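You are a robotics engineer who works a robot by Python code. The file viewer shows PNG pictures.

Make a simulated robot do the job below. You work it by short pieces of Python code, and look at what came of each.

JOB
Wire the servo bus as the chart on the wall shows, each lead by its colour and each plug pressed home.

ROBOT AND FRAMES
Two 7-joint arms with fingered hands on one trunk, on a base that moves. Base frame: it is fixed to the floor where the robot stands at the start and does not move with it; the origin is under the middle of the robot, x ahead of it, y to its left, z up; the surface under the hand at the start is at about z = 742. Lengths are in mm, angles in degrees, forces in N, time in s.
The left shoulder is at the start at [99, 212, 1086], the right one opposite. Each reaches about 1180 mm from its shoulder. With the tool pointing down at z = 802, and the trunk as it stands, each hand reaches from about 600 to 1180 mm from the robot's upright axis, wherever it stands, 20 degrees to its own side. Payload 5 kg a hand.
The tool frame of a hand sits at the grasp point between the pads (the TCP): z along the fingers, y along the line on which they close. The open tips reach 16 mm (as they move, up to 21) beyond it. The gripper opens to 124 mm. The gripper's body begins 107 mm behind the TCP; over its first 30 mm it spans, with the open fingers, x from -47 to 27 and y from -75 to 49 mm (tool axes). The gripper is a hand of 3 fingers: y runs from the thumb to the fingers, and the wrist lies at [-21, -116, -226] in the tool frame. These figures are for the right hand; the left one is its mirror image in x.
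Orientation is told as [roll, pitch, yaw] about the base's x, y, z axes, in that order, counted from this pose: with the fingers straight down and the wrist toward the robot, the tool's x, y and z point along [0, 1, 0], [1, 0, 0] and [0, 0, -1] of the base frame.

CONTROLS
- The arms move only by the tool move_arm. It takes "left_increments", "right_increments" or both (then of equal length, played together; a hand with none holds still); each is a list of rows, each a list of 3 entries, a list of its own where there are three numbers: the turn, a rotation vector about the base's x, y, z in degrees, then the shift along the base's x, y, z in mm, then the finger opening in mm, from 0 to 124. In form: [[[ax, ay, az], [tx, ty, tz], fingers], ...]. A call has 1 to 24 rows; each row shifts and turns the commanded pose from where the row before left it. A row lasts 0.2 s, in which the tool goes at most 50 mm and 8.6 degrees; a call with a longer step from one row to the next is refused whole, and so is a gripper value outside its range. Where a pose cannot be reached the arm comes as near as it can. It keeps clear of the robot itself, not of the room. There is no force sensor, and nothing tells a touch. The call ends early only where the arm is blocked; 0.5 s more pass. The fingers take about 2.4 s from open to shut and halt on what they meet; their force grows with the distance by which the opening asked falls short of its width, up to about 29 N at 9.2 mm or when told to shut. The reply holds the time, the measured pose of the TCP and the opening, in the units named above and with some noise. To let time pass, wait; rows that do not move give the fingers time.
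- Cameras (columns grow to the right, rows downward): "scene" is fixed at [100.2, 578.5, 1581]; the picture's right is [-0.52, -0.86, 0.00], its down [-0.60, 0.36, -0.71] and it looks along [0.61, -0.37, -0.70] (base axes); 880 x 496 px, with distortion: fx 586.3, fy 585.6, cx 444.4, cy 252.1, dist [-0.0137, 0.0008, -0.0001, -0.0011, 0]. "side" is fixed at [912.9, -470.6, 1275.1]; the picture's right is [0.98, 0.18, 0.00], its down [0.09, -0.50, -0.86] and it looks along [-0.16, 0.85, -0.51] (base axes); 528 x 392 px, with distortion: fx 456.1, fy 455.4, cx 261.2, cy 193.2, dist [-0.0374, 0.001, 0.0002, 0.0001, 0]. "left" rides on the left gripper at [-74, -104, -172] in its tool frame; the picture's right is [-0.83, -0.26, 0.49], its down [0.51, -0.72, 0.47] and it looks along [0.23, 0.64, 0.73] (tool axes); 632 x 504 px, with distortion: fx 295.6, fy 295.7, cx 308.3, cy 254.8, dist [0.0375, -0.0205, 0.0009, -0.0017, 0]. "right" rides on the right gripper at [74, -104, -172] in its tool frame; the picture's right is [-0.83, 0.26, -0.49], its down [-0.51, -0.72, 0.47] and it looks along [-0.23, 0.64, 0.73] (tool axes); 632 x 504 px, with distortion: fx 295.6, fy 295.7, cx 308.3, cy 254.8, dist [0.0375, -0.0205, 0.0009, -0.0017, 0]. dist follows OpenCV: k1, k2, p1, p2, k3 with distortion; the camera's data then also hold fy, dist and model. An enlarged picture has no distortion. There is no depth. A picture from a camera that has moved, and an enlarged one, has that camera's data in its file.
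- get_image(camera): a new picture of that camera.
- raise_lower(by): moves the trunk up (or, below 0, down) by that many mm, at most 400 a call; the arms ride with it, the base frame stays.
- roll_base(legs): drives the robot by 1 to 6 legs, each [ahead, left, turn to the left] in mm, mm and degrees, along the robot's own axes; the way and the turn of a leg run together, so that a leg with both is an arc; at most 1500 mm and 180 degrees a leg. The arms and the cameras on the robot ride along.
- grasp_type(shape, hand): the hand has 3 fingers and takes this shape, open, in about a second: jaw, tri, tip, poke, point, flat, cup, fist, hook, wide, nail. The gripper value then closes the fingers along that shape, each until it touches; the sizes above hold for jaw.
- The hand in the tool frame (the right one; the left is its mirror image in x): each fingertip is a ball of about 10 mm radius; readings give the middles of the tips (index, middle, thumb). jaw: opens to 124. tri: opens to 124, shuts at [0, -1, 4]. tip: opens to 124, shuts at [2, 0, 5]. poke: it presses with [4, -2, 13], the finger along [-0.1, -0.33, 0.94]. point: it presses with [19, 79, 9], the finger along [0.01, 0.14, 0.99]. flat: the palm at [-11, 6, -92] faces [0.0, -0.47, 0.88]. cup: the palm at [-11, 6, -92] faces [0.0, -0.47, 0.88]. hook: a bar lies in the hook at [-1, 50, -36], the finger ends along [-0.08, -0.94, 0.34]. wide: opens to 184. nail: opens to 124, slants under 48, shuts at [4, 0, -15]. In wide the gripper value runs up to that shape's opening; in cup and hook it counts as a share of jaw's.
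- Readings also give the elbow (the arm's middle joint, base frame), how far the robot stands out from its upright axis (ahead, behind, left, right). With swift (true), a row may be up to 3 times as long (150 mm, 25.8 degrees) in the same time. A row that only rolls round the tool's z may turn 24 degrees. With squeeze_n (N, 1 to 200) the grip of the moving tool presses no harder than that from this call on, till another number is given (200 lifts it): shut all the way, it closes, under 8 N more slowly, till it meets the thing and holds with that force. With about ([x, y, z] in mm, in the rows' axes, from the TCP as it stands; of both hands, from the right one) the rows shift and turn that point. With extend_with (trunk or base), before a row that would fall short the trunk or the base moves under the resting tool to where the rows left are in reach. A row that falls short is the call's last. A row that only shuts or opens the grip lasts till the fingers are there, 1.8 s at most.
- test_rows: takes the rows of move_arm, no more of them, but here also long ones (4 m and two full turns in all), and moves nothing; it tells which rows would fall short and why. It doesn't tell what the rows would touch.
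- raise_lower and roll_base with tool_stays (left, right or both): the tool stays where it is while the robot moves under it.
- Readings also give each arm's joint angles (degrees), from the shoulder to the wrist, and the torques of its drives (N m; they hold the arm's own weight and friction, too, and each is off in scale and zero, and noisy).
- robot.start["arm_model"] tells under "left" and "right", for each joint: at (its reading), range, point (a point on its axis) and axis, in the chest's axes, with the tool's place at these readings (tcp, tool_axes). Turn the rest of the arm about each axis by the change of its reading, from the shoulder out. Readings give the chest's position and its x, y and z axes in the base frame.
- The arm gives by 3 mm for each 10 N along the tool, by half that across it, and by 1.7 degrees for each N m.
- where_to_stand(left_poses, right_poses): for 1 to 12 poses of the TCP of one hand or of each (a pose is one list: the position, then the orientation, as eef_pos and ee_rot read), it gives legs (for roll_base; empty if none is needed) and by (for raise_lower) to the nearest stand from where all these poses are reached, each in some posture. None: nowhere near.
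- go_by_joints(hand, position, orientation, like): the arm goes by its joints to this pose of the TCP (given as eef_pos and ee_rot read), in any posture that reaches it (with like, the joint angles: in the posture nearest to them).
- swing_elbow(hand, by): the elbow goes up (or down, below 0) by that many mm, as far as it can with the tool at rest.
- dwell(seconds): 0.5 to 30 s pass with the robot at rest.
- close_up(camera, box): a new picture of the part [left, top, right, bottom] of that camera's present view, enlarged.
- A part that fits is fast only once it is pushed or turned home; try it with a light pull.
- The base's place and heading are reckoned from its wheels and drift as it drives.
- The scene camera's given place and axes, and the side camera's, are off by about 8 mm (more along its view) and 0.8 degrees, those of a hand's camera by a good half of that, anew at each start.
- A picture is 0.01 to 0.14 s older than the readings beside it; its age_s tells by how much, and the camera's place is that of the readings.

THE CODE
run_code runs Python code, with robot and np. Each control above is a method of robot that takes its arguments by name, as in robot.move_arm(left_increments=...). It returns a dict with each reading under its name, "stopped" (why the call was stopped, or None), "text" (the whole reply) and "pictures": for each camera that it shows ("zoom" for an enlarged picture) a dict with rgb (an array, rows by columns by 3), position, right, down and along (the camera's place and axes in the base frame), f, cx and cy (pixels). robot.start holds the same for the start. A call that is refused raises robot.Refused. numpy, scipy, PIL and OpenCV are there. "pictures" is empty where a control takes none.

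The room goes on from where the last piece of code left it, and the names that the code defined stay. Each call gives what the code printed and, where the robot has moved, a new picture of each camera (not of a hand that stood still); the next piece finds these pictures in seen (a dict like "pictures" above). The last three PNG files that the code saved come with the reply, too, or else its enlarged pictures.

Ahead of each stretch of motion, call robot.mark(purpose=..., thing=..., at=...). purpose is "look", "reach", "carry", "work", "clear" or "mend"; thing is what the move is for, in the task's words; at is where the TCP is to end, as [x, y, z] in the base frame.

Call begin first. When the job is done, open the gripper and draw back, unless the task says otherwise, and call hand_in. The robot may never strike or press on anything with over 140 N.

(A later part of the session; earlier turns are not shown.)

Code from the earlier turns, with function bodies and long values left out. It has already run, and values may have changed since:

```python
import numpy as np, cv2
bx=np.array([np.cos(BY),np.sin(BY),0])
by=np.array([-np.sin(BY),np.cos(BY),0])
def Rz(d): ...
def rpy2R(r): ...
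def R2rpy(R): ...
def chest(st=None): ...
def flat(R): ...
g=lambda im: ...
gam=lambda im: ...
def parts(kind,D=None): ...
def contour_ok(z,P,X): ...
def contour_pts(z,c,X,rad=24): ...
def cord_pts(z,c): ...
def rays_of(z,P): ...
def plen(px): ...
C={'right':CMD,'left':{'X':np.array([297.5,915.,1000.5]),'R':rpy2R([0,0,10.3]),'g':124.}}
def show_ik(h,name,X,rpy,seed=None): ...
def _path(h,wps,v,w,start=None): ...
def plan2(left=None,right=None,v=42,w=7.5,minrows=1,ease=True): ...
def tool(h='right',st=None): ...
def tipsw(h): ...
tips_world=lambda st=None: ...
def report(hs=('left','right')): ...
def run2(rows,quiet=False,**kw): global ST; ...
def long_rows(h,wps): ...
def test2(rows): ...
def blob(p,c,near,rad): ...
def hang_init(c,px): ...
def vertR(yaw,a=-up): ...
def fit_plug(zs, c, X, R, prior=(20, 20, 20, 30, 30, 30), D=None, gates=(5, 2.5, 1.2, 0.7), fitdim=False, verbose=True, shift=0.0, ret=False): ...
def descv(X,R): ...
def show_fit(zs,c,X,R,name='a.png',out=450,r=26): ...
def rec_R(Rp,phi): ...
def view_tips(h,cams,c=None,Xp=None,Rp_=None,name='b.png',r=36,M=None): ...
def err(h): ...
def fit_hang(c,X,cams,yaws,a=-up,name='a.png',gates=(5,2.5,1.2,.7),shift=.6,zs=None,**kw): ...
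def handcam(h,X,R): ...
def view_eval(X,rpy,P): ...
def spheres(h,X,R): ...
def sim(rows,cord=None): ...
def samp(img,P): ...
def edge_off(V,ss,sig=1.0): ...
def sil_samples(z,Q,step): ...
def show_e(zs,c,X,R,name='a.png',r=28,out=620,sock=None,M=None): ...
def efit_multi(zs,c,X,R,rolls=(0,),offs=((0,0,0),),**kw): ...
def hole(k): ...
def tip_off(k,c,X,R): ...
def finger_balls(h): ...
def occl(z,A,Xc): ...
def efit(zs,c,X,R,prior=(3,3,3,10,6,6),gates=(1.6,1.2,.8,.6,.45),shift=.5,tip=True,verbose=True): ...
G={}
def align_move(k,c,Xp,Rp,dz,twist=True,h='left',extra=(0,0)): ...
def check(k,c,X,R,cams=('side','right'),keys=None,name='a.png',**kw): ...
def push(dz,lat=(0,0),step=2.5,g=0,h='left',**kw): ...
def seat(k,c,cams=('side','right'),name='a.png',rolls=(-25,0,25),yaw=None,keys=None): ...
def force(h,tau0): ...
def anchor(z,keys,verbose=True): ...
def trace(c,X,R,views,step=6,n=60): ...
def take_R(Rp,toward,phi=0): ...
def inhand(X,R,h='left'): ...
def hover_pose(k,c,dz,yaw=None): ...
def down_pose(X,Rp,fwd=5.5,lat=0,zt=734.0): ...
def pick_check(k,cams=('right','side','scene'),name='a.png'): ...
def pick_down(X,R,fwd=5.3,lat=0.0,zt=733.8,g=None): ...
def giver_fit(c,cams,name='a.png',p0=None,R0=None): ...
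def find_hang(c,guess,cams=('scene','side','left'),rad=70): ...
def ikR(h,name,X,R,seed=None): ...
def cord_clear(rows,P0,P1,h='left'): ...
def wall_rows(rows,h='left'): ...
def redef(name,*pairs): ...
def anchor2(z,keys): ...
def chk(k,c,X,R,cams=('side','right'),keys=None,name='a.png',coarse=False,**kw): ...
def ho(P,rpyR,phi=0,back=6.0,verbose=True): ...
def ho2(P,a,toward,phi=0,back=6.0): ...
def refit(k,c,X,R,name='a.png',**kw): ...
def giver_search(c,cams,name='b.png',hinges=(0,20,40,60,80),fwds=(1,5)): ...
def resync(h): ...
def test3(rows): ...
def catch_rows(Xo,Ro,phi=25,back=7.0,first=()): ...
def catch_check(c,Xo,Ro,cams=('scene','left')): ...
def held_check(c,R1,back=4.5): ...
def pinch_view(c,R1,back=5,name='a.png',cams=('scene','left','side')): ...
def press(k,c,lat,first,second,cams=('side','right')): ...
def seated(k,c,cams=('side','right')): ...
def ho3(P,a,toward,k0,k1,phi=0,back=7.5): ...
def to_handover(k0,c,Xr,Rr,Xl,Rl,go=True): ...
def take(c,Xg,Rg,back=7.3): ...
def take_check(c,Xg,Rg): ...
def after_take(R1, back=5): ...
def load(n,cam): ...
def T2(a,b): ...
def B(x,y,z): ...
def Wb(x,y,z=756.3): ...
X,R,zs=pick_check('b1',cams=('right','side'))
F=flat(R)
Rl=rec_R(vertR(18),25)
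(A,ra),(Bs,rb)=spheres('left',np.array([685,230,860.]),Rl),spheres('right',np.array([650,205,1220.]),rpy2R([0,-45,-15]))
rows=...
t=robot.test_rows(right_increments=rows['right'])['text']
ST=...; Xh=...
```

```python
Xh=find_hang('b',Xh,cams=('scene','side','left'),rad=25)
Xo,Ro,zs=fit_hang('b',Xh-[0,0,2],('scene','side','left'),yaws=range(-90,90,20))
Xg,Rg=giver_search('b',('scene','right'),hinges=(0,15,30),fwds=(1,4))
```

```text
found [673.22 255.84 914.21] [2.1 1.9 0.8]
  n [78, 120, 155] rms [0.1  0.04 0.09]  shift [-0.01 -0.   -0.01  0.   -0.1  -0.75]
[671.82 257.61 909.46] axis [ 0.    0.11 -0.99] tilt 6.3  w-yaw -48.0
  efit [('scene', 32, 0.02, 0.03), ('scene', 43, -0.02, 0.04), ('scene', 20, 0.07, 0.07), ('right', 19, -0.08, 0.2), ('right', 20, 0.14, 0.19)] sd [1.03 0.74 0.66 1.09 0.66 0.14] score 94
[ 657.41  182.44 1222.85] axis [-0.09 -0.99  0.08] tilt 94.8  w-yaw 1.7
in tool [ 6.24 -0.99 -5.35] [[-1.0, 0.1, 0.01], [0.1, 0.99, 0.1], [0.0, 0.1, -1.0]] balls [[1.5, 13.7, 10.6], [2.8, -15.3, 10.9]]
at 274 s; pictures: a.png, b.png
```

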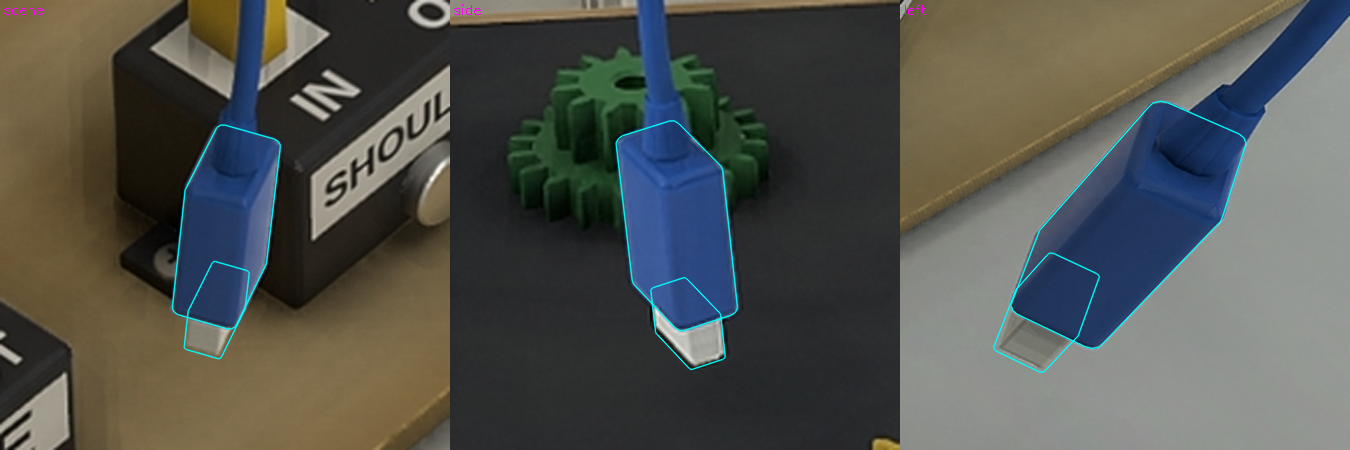

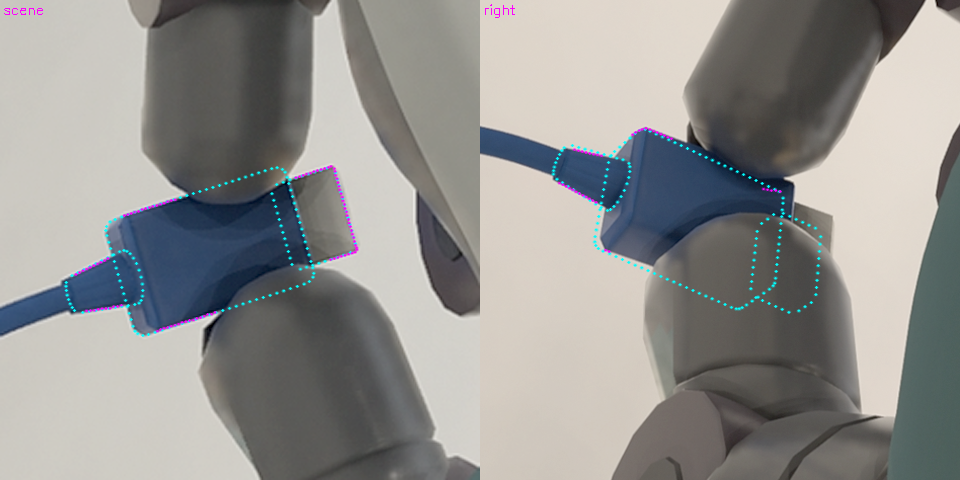

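```python
rows,Pl=catch_rows(Xo,Ro,back=5.8,first=[(np.array([700,350,938.]),rpy2R([-26,0,-25]),32)]); sim(rows); cord_clear(rows,Xo+[0,0,-16],Xo+[0,-10,150]); test3(rows)
robot.mark(purpose='reach',thing='hanging plug of the blue lead',at=Pl.round().tolist())
r=run2(rows)
X1,R1=catch_check('b',Xo,Ro,cams=('scene','side','left'))
```

```text
14 rows; hands apart [165, 163, 163, 162, 160, 151, 142, 134, 126, 123, 120, 118, 118, 118] 
 wall min 133 lowest 922 cord span [0, 0, 0, 0, 0, 0, 0, 0, 0, 0, 0, 0, 0, 0]
cord clear [167, 149, 129, 109, 89, 67, 46, 32, 23, 14, 8, 3, 2, 3]
every row is in reach
left fingertips at the last pose, as now bent (base frame): [[688.0, 239.0, 913.0], [695.0, 282.0, 968.0], [652.0, 276.0, 918.0]]
left t 277.3 tcp [673.7 258.2 919.1] rpy [-20.6, 4.4, -43.7] err [-0.32 -0.27  0.61] [-0.11  0.19  0.31] w 29.6 tips [[-1.9, 23.1, 5.4], [0.0, -24.9, 2.5]]
   q [121.1, 26.5, -76.4, 82.8, 101.0, -66.9, 6.9] tau [45.89, 2.93, 17.27, 1.22, 1.09, 0.93, -0.1] elbow [335.7, 680.3, 1052.0]
   chest [-43.9, 211.4, 1096.6] stopped None
  n [15, 66, 232] rms [0.33 0.06 0.07]  shift [ 0.    0.    0.   -0.    1.01 -0.91]
[671.28 254.44 907.27] axis [ 0.    0.11 -0.99] tilt 6.4  w-yaw -48.8 [array([-0., -0., -0.]), array([0., 0., 0.]), array([-0.56, -1.19,  0.37])]
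tips rel plug [[-7.3, 21.1, -3.2], [-9.1, -26.9, -1.9]]
at 277 s; pictures: scene, left, side, a.png, b.png
```

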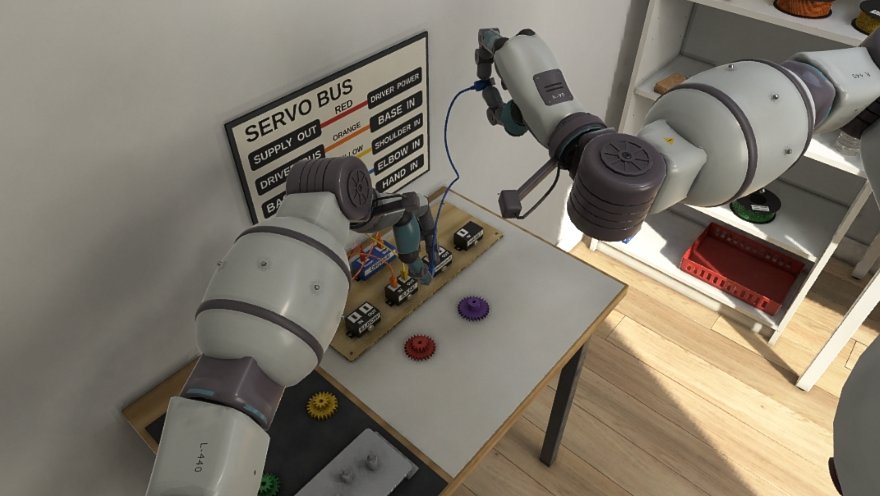

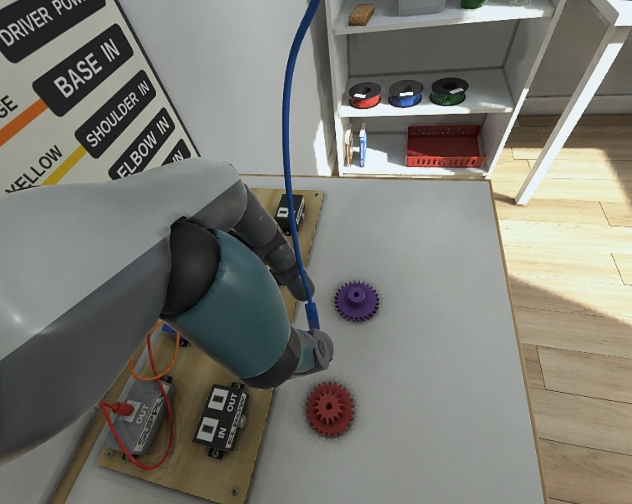

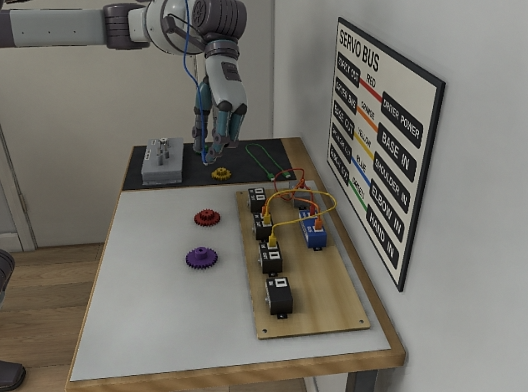

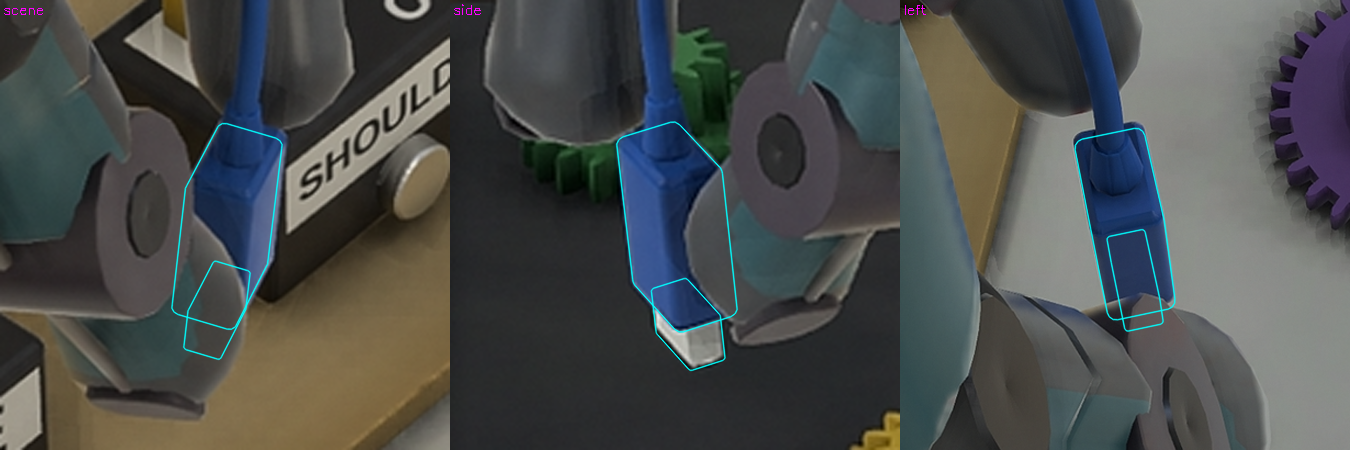

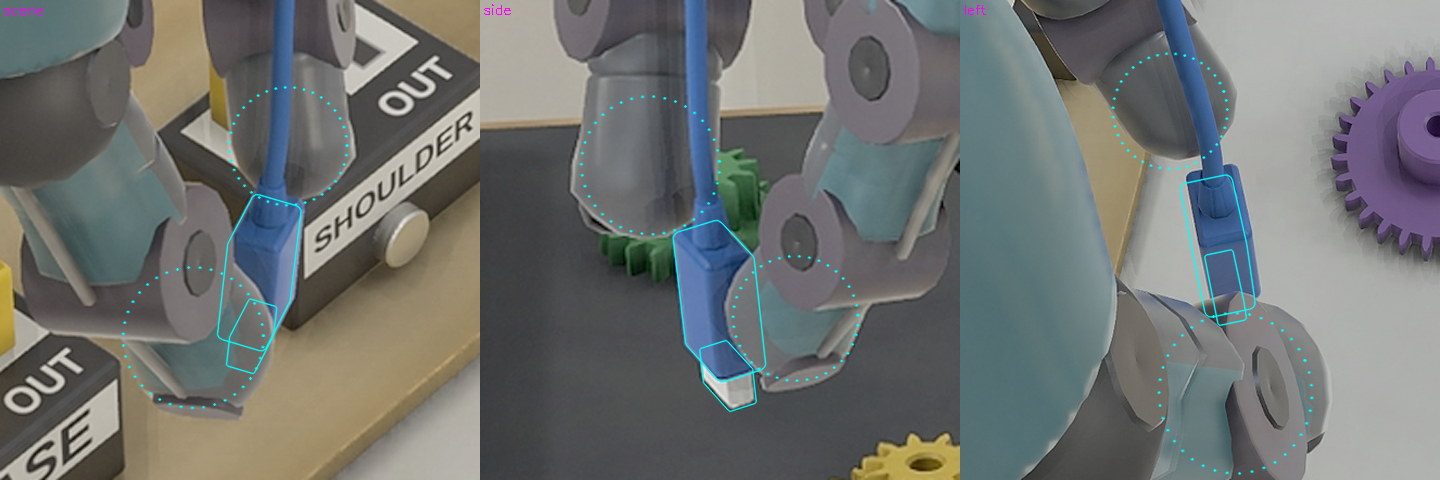

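```python
d=(2.5*R1[:,0]+2.3*R1[:,1]+1.9*R1[:,2])
r=run2({'left':[[[0,0,0],(d*.6).tolist(),24],[[0,0,0],(d*.4).tolist(),19],[[0,0,0],[0,0,0],0]]},squeeze_n=13)
X2=pinch_view('b',R1)
```

```text
left t 279.2 tcp [673.8 255.  915.5] rpy [-20.7, 4.4, -43.8] err [-0.3  -0.78 -0.17] [-0.18  0.26  0.21] w 8.7 tips [[-3.9, 14.0, 4.7], [-0.4, -14.3, 2.9]]
   q [120.8, 26.3, -76.4, 82.8, 100.8, -66.6, 7.0] tau [44.95, 1.49, 17.42, 1.87, 0.89, 1.14, -0.03] elbow [335.4, 677.6, 1049.7]
   chest [-43.8, 211.3, 1096.6] stopped None
at 279 s; pictures: scene, left, side, a.png
```

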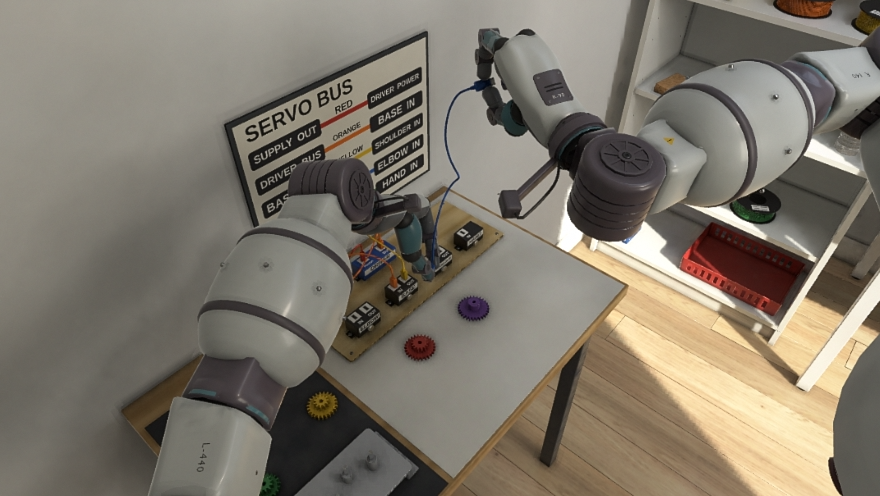

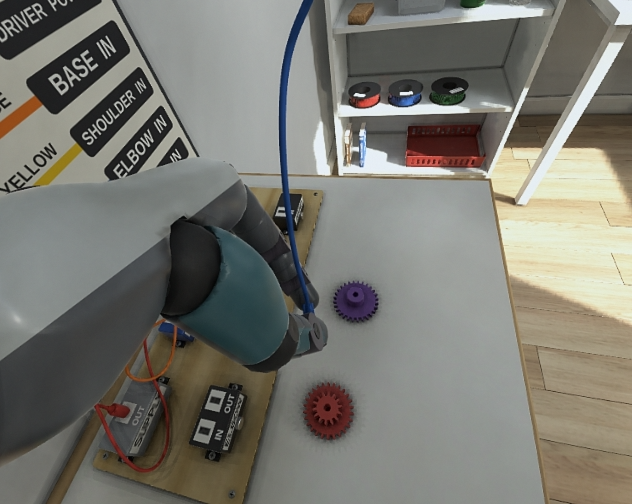

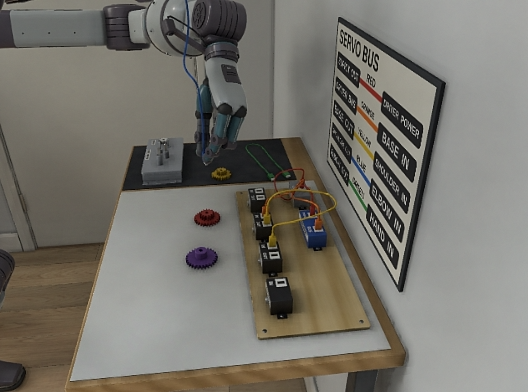

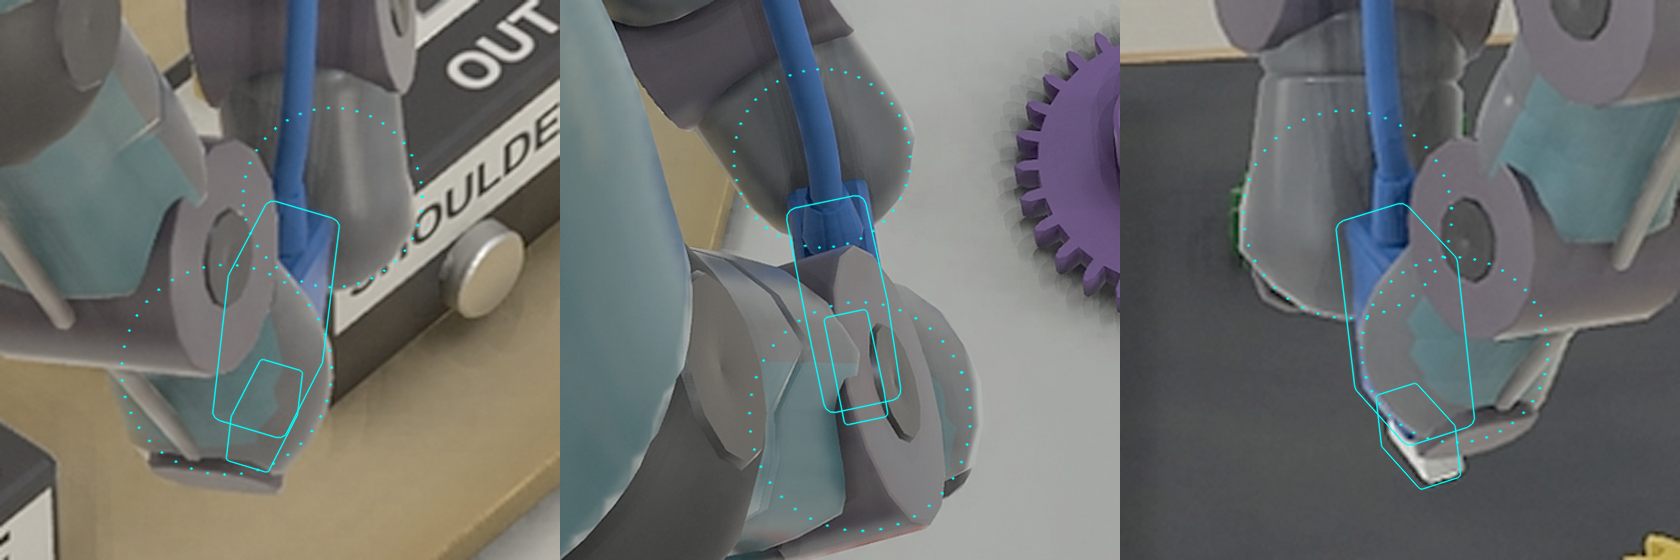

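```python
T=tipsw('left'); inhand((T[0]+T[2])/2+4.5*R1[:,0]-.5*R1[:,2],R1); print(G['pt'],G['Rt'])
Ph,Rh=hover_pose('sout','b',7); print(Ph,R2rpy(Rh))
rows=plan2(left=[(np.array([730,190,890.]),Rz(-25)@Rh,0),(Ph-30*bx-8*by+[0,0,38],Rh,0),(Ph+[0,0,14],Rh,0),(Ph,Rh,0,1.5)],
           right=[(np.array([690,55,1060.]),rpy2R([0,-63,22]),0),(np.array([735,-45,912.]),rpy2R([0,-64,48]),0)],v=36)
sim(rows,cord=[('left',[0,0,-15]),('right',[25,0,-5])]); t=robot.test_rows(**{h+'_increments':p for h,p in rows.items()})['text']; print(t[:200])
if t.startswith('every'):
    robot.mark(purpose='carry',thing='blue lead plug to SHOULDER OUT',at=Ph.round().tolist())
    r=run2(rows)
    Xp,Rp=chk('sout','b',*G['exp'],keys=['sout'],rolls=(-10,0,10),offs=((0,0,0),(0,0,2),(0,0,-2),(0,2,0),(0,-2,0),(0,2,-2),(0,-2,2))); TAU0=np.array(ST['left_joint torques'])
```

```text
[ 0.23 -0.11  7.65] [[ 0.43 -0.08 -0.9 ]
 [-0.    1.   -0.09]
 [ 0.9   0.04  0.43]]
[821.13 152.65 809.92] [-25.35  -0.04  22.95]
14 rows; hands apart [115, 113, 112, 112, 113, 114, 111, 94, 75, 66, 89, 113, 127, 134] 
 wall min 104 lowest 814 cord span [290, 273, 256, 242, 229, 218, 208, 199, 194, 197, 222, 233, 235, 236]
every row is in reach
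left fingertips at the last pose, as now bent (base frame): [[834.0, 154.0, 807.0], [801.0, 187.0, 862.0], [807.0, 146.0, 808.0]]
right fingertips at the last pose, as now bent (
left t 284.9 tcp [819.6 153.3 808. ] rpy [-25.4, 0.1, 23.3] err [-1.53  0.65 -1.92] [-0.1   0.11  0.35] w 8.0 tips [[-3.9, 14.0, 4.7], [-0.4, -14.3, 2.9]]
   q [118.0, 10.4, -88.2, 76.2, 45.9, -61.7, 97.2] tau [47.58, 1.44, 16.21, 1.46, -0.8, 0.66, -0.07] elbow [387.8, 556.5, 1021.9]
right t 284.9 tcp [736.5 -44.5 911.8] rpy [0.6, -64.1, 47.0] err [ 1.5  0.5 -0.2] [ 0.25  0.13 -0.46] w 6.7 tips [[5.9, 12.4, -14.5], [3.2, -14.4, -16.6]]
   q [49.5, 64.8, -14.4, 99.3, -5.8, 23.5, 75.0] tau [17.15, 29.99, 21.36, 8.54, 1.13, 0.47, 0.21] elbow [167.1, -404.9, 889.8]
   chest [-45.4, 210.9, 1098.9] stopped None
anchor side -0.04 0.03 mm n 43 mad 0.09 px
anchor right 1.24 -0.12 mm n 56 mad 0.12 px
  efit [('side', 29, 0.03, 0.08), ('side', 28, 0.08, 0.17), ('side', 12, 0.1, 0.1), ('right', 39, 0.15, 0.15), ('right', 54, 0.01, 0.14), ('right', 19, -0.0, 0.04)] sd [0.05 0.08 0.06 0.52 0.17 0.2 ] score 97
[821.59 150.13 802.19] axis [-0.  0. -1.] tilt 0.3  w-yaw 19.2
tip rel. socket (bx,by,up): -0.52 0.61 6.29  axis lean (bx,by) deg: -0.1 0.3  twist 1.2
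tips rel plug [[-3.2, 13.5, 0.9], [-3.4, -15.0, -1.0]]
at 285 s; pictures: scene, right, left, side, a.png
```

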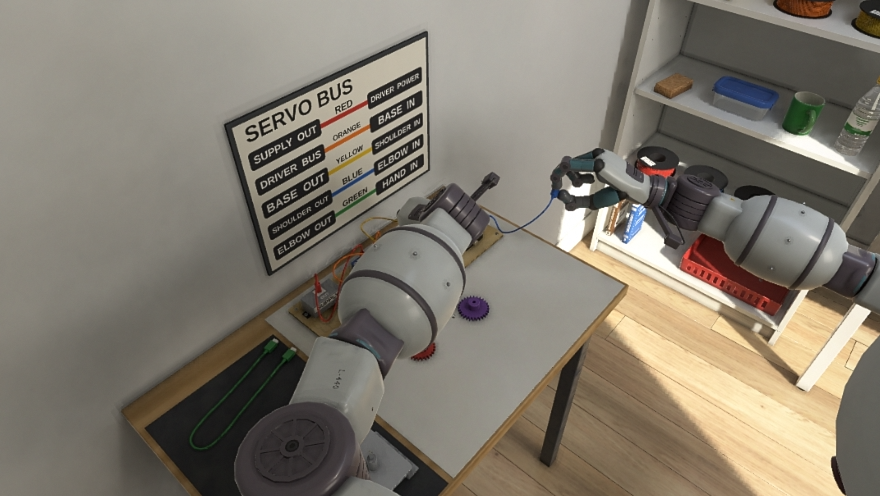

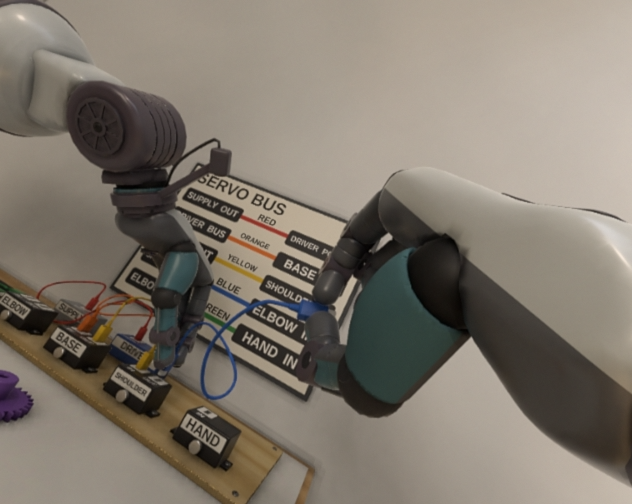

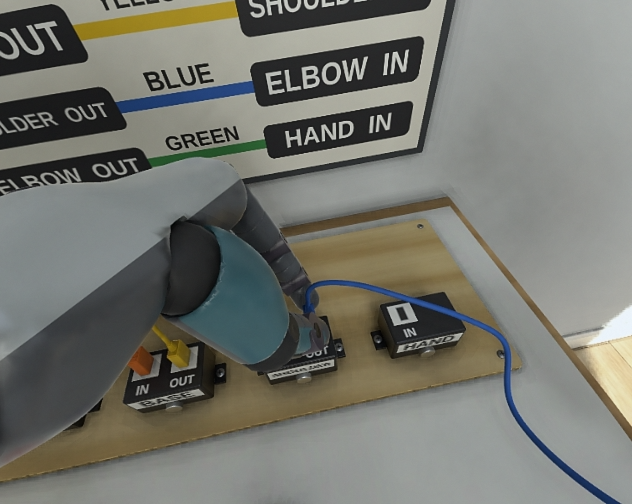

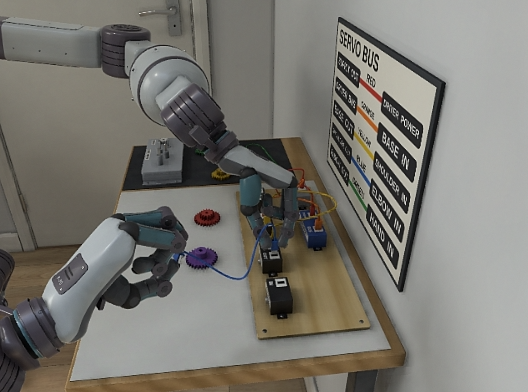

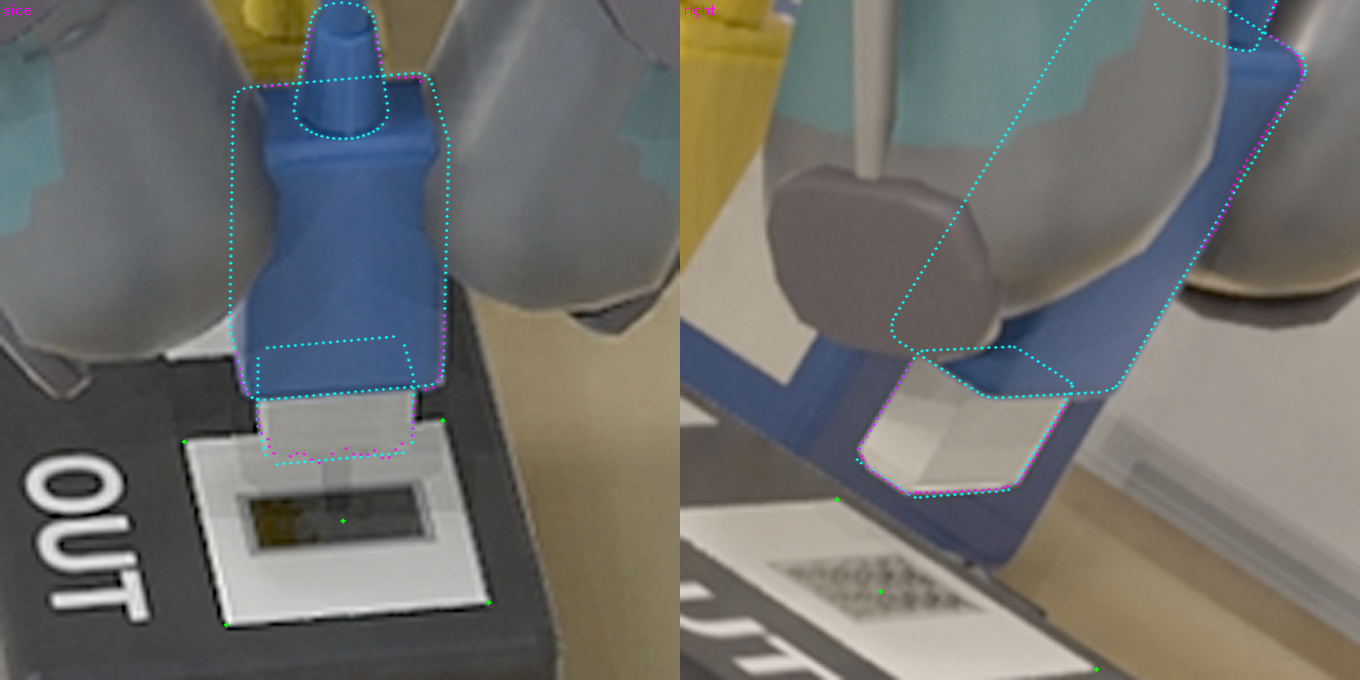

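```python
r=push(-4.6,(.2,-.6))
Xp,Rp=chk('sout','b',Xp-[0,0,4.6]-.6*by,Rp,keys=['sout']); TAU0=np.array(ST['left_joint torques'])
```

```text
left t 286.0 tcp [821.2 152.5 804.6] rpy [-25.4, 0.1, 23.3] err [-0.31  0.36 -0.72] [-0.1   0.11  0.35] w 8.0 tips [[-3.9, 14.0, 4.7], [0.7, -13.8, 3.1]]
   q [117.7, 10.4, -88.2, 76.0, 45.5, -61.5, 97.2] tau [46.61, 0.46, 15.04, 1.73, -0.91, 0.9, -0.06] elbow [389.7, 557.0, 1018.8]
   chest [-45.4, 210.9, 1098.9] stopped None
anchor side -0.02 0.03 mm n 32 mad 0.10 px
anchor right 1.28 -0.10 mm n 50 mad 0.09 px
  efit [('side', 33, 0.07, 0.09), ('side', 33, 0.29, 0.32), ('side', 12, 0.1, 0.1), ('right', 37, 0.15, 0.2), ('right', 51, 0.0, 0.2), ('right', 15, -0.04, 0.04)] sd [0.05 0.08 0.06 0.56 0.18 0.19] score 87
[822.   150.51 797.54] axis [ 0.    0.01 -1.  ] tilt 0.7  w-yaw 17.5
tip rel. socket (bx,by,up): 0.12 0.93 1.64  axis lean (bx,by) deg: 0.4 0.5  twist -0.5
tips rel plug [[-4.4, 14.3, 1.9], [-4.1, -13.8, -0.1]]
at 286 s; pictures: scene, left, side, a.png
```

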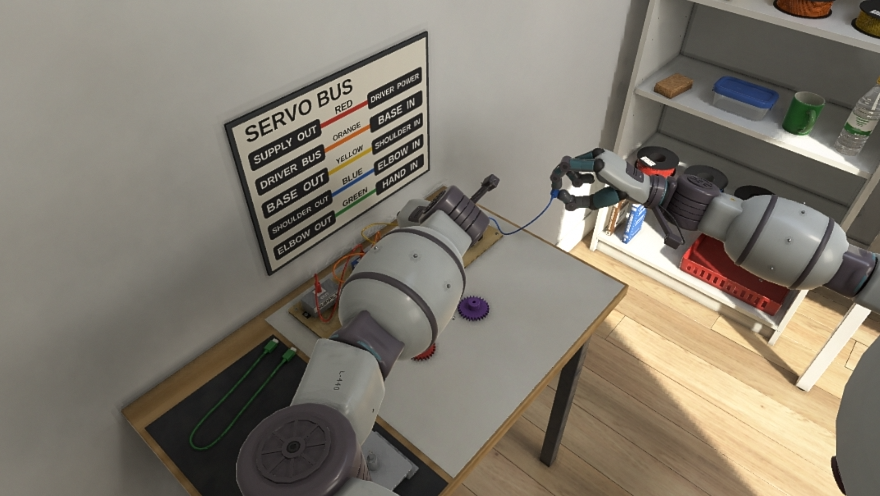

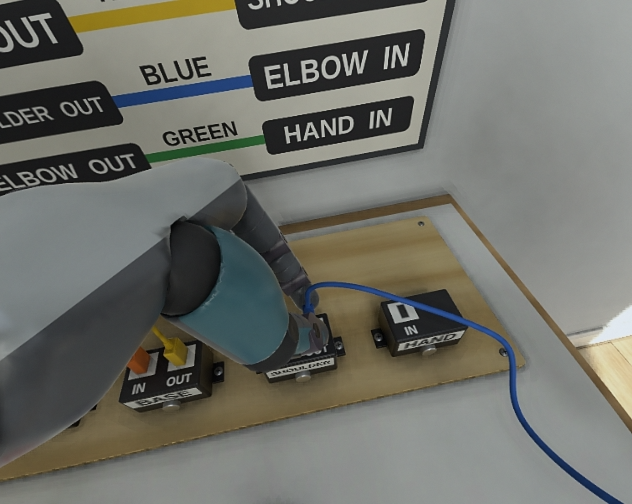

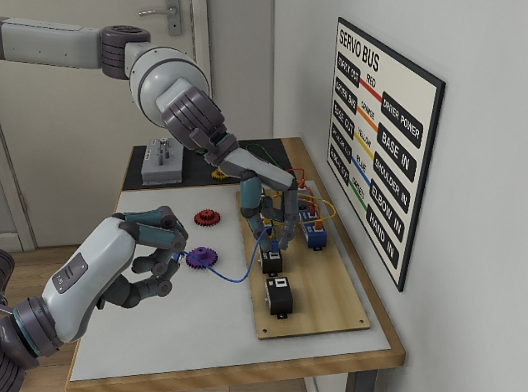

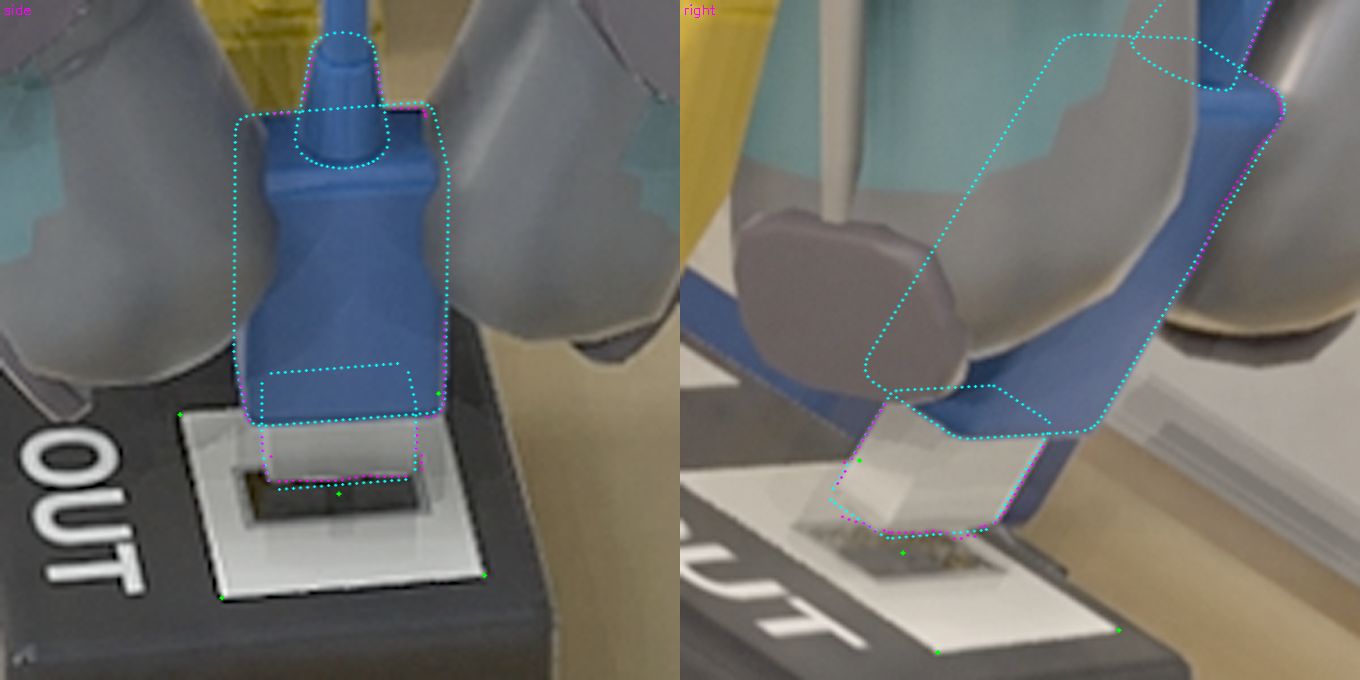

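```python
robot.mark(purpose='work',thing='blue plug into SHOULDER OUT',at=(C['left']['X']-[0,0,8]).round().tolist())
r=run2({'left':[[[0,0,2.0],(-.3*bx-1.0*by).tolist(),0],[[0,0,0],[0,0,-2],0],[[0,0,0],[0,0,-2.2],0]]},quiet=True); print('force',force('left',TAU0),err('left'))
Xp,Rp=chk('sout','b',Xp-[0,0,3]-.9*by,Rp,keys=['sout'],tip=False,offs=((0,0,0),(0,0,1),(0,0,-1)))
```

```text
force [ 1.94 -1.15  0.49] [-0.63 -0.39  0.18]
anchor side -0.02 0.04 mm n 26 mad 0.11 px
anchor right -0.26 1.32 mm n 47 mad 0.25 px
  efit [('side', 28, 0.05, 0.12), ('side', 12, 0.05, 0.05), ('right', 32, 0.01, 0.13), ('right', 19, 0.0, 0.01)] sd [0.06 0.17 0.07 1.26 0.61 0.31] score 64
[822.02 148.74 795.46] axis [-0.02  0.03 -1.  ] tilt 2.1  w-yaw 21.9
tip rel. socket (bx,by,up): -0.74 -0.36 -0.44  axis lean (bx,by) deg: -0.8 2.0  twist 3.9
tips rel plug [[-3.5, 13.9, 2.5], [-2.6, -14.1, -0.9]]
at 287 s; pictures: scene, side, a.png
```

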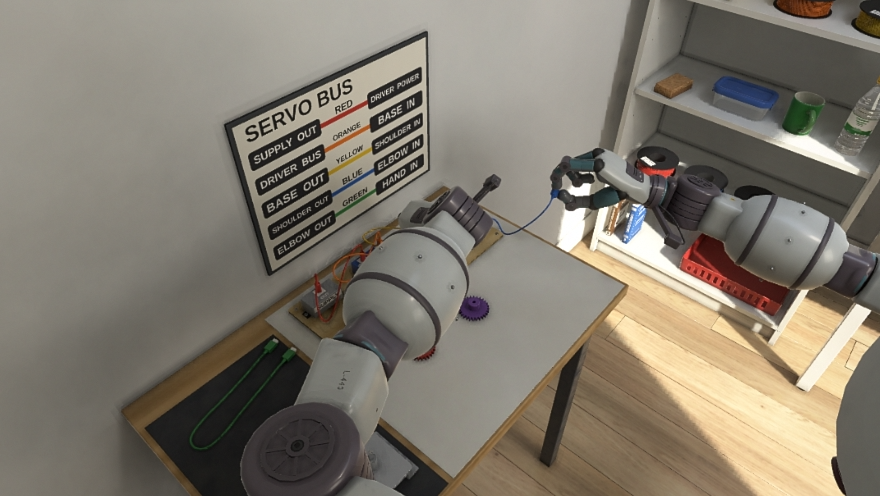

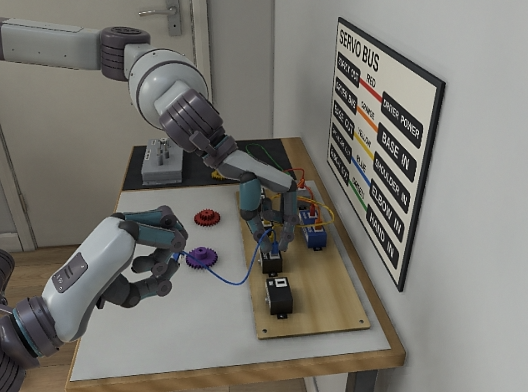

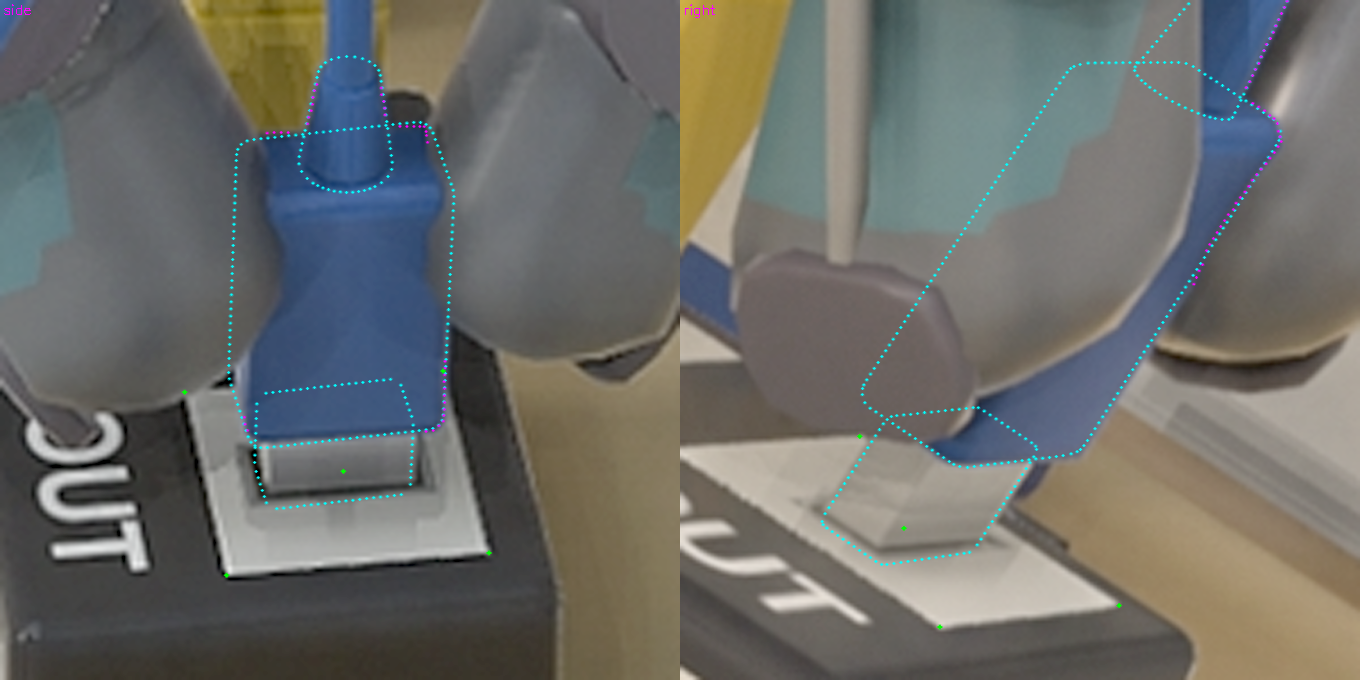

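```python
r=push(-15.5,(0,.15),squeeze_n=18); print('force',force('left',TAU0))
Xp,Rp=seated('sout','b')
```

```text
left t 288.9 tcp [819.5 151.2 794.4] rpy [-25.7, -0.1, 24.8] err [-1.98 -0.04  8.78] [-0.29 -0.2  -0.15] w 7.7 tips [[-3.9, 14.0, 4.7], [0.1, -12.8, 3.3]]
   q [116.6, 9.9, -88.1, 75.9, 43.5, -62.2, 99.4] tau [35.78, 0.38, 8.25, 1.25, 0.84, -0.5, -0.5] elbow [386.3, 550.8, 1009.1]
   chest [-46.6, 210.8, 1097.8] stopped None
force [ 2.43  0.09 12.34]
anchor side -0.07 0.05 mm n 18 mad 0.10 px
coarse right [3.   2.33]
anchor right -1.06 -0.50 mm n 19 mad 0.07 px
  efit [('side', 20, -0.03, 0.08), ('side', 11, 0.07, 0.07), ('right', 35, 0.01, 0.19), ('right', 17, 0.0, 0.03)] sd [0.06 0.16 0.08 1.13 0.61 0.35] score 52
[821.51 149.55 789.07] axis [-0.    0.03 -1.  ] tilt 1.7  w-yaw 21.2
tip rel. socket (bx,by,up): -0.64 0.46 -6.83  axis lean (bx,by) deg: 0.4 1.6  twist 3.3
tips rel plug [[-2.8, 13.1, 2.3], [-2.4, -13.9, -0.2]]
front face -0.5304429198457683
at 289 s; pictures: scene, left, side, a.png
```

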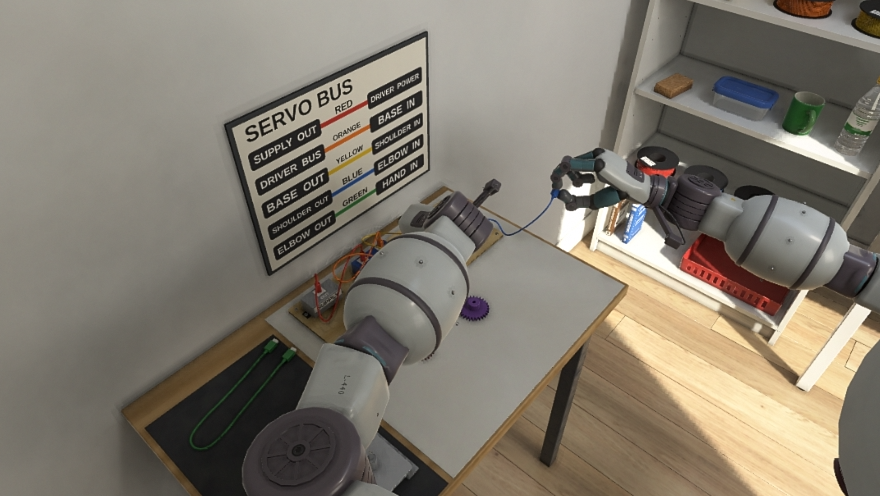

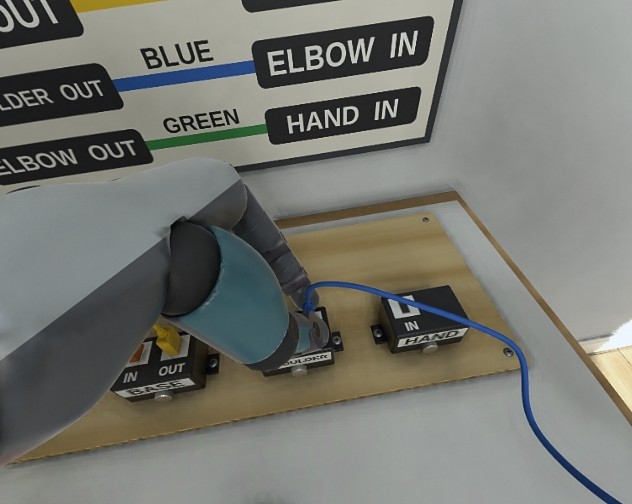

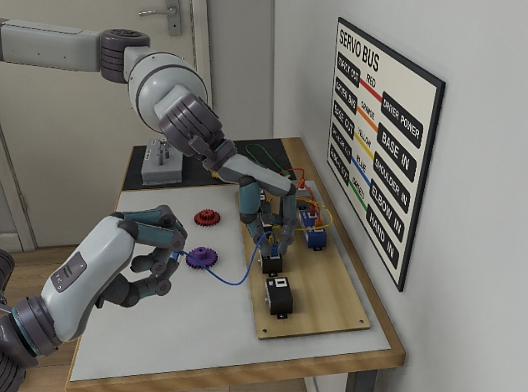

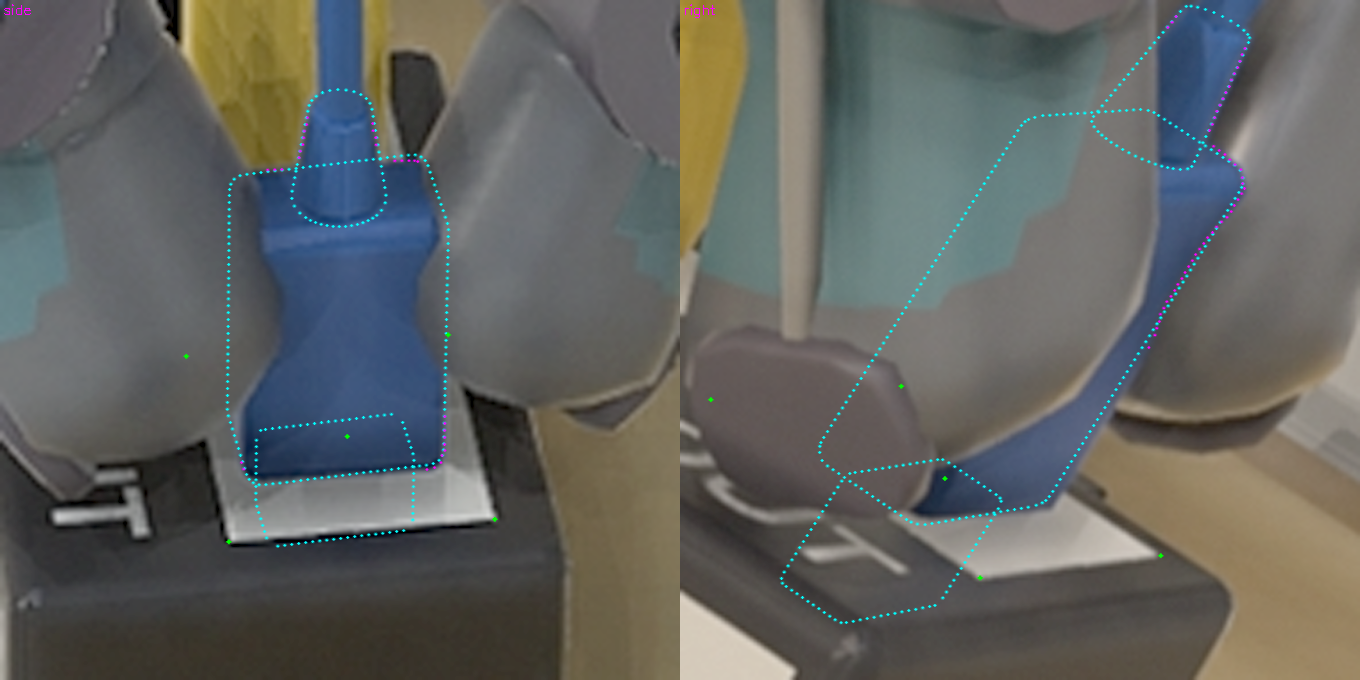

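```python
r=run2({'left':[[[0,0,0],[0,0,4.1],0]]*3}); print('force',force('left',TAU0))
Xp,Rp=seated('sout','b')
Xg,Rg=giver_search('b',('scene','side','right'),hinges=(0,20,40,60),fwds=(2,5))
```

```text
left t 289.8 tcp [820.2 149.9 796.5] rpy [-25.4, 0.3, 24.8] err [-1.28 -1.34 -1.42] [-0.19  0.29 -0.15] w 7.6 tips [[-3.4, 12.7, 5.2], [1.7, -12.7, 2.8]]
   q [117.2, 9.9, -88.5, 75.8, 44.3, -62.4, 99.4] tau [51.07, -0.25, 17.85, 1.61, -1.35, 1.14, -0.05] elbow [390.9, 551.5, 1015.1]
   chest [-45.2, 210.4, 1098.8] stopped None
force [ 0.72 -1.   -5.19]
anchor side -0.05 0.04 mm n 20 mad 0.13 px
coarse right [2.   2.67]
anchor right -1.08 -0.50 mm n 22 mad 0.16 px
  efit [('side', 19, 0.01, 0.08), ('side', 12, 0.1, 0.1), ('right', 36, 0.03, 0.14), ('right', 15, -0.04, 0.04)] sd [0.06 0.15 0.08 1.07 0.54 0.3 ] score 54
[821.59 149.29 789.17] axis [-0.01  0.01 -1.  ] tilt 0.5  w-yaw 23.1
tip rel. socket (bx,by,up): -0.83 -0.14 -6.74  axis lean (bx,by) deg: -0.3 0.5  twist 5.1
tips rel plug [[-4.1, 11.8, 3.8], [-4.1, -13.8, -1.1]]
front face -0.43570551045547745
  efit [('scene', 66, 0.05, 0.06), ('scene', 10, 0.09, 0.09), ('side', 19, -0.04, 0.04), ('side', 32, 0.11, 0.21), ('right', 9, -0.03, 0.06), ('right', 12, -0.05, 0.06)] sd [0.08 0.1  0.08 0.58 0.28 0.35] score 93
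[727.23 -42.88 914.38] axis [ 0.54 -0.81  0.24] tilt 103.8  w-yaw 57.7
in tool [ 7.52  0.53 -6.08] [[-0.94, 0.12, -0.31], [0.1, 0.99, 0.09], [0.32, 0.05, -0.95]] balls [[5.6, 10.9, 8.0], [5.6, -16.1, 7.8]]
at 290 s; pictures: scene, side, a.png, b.png
```

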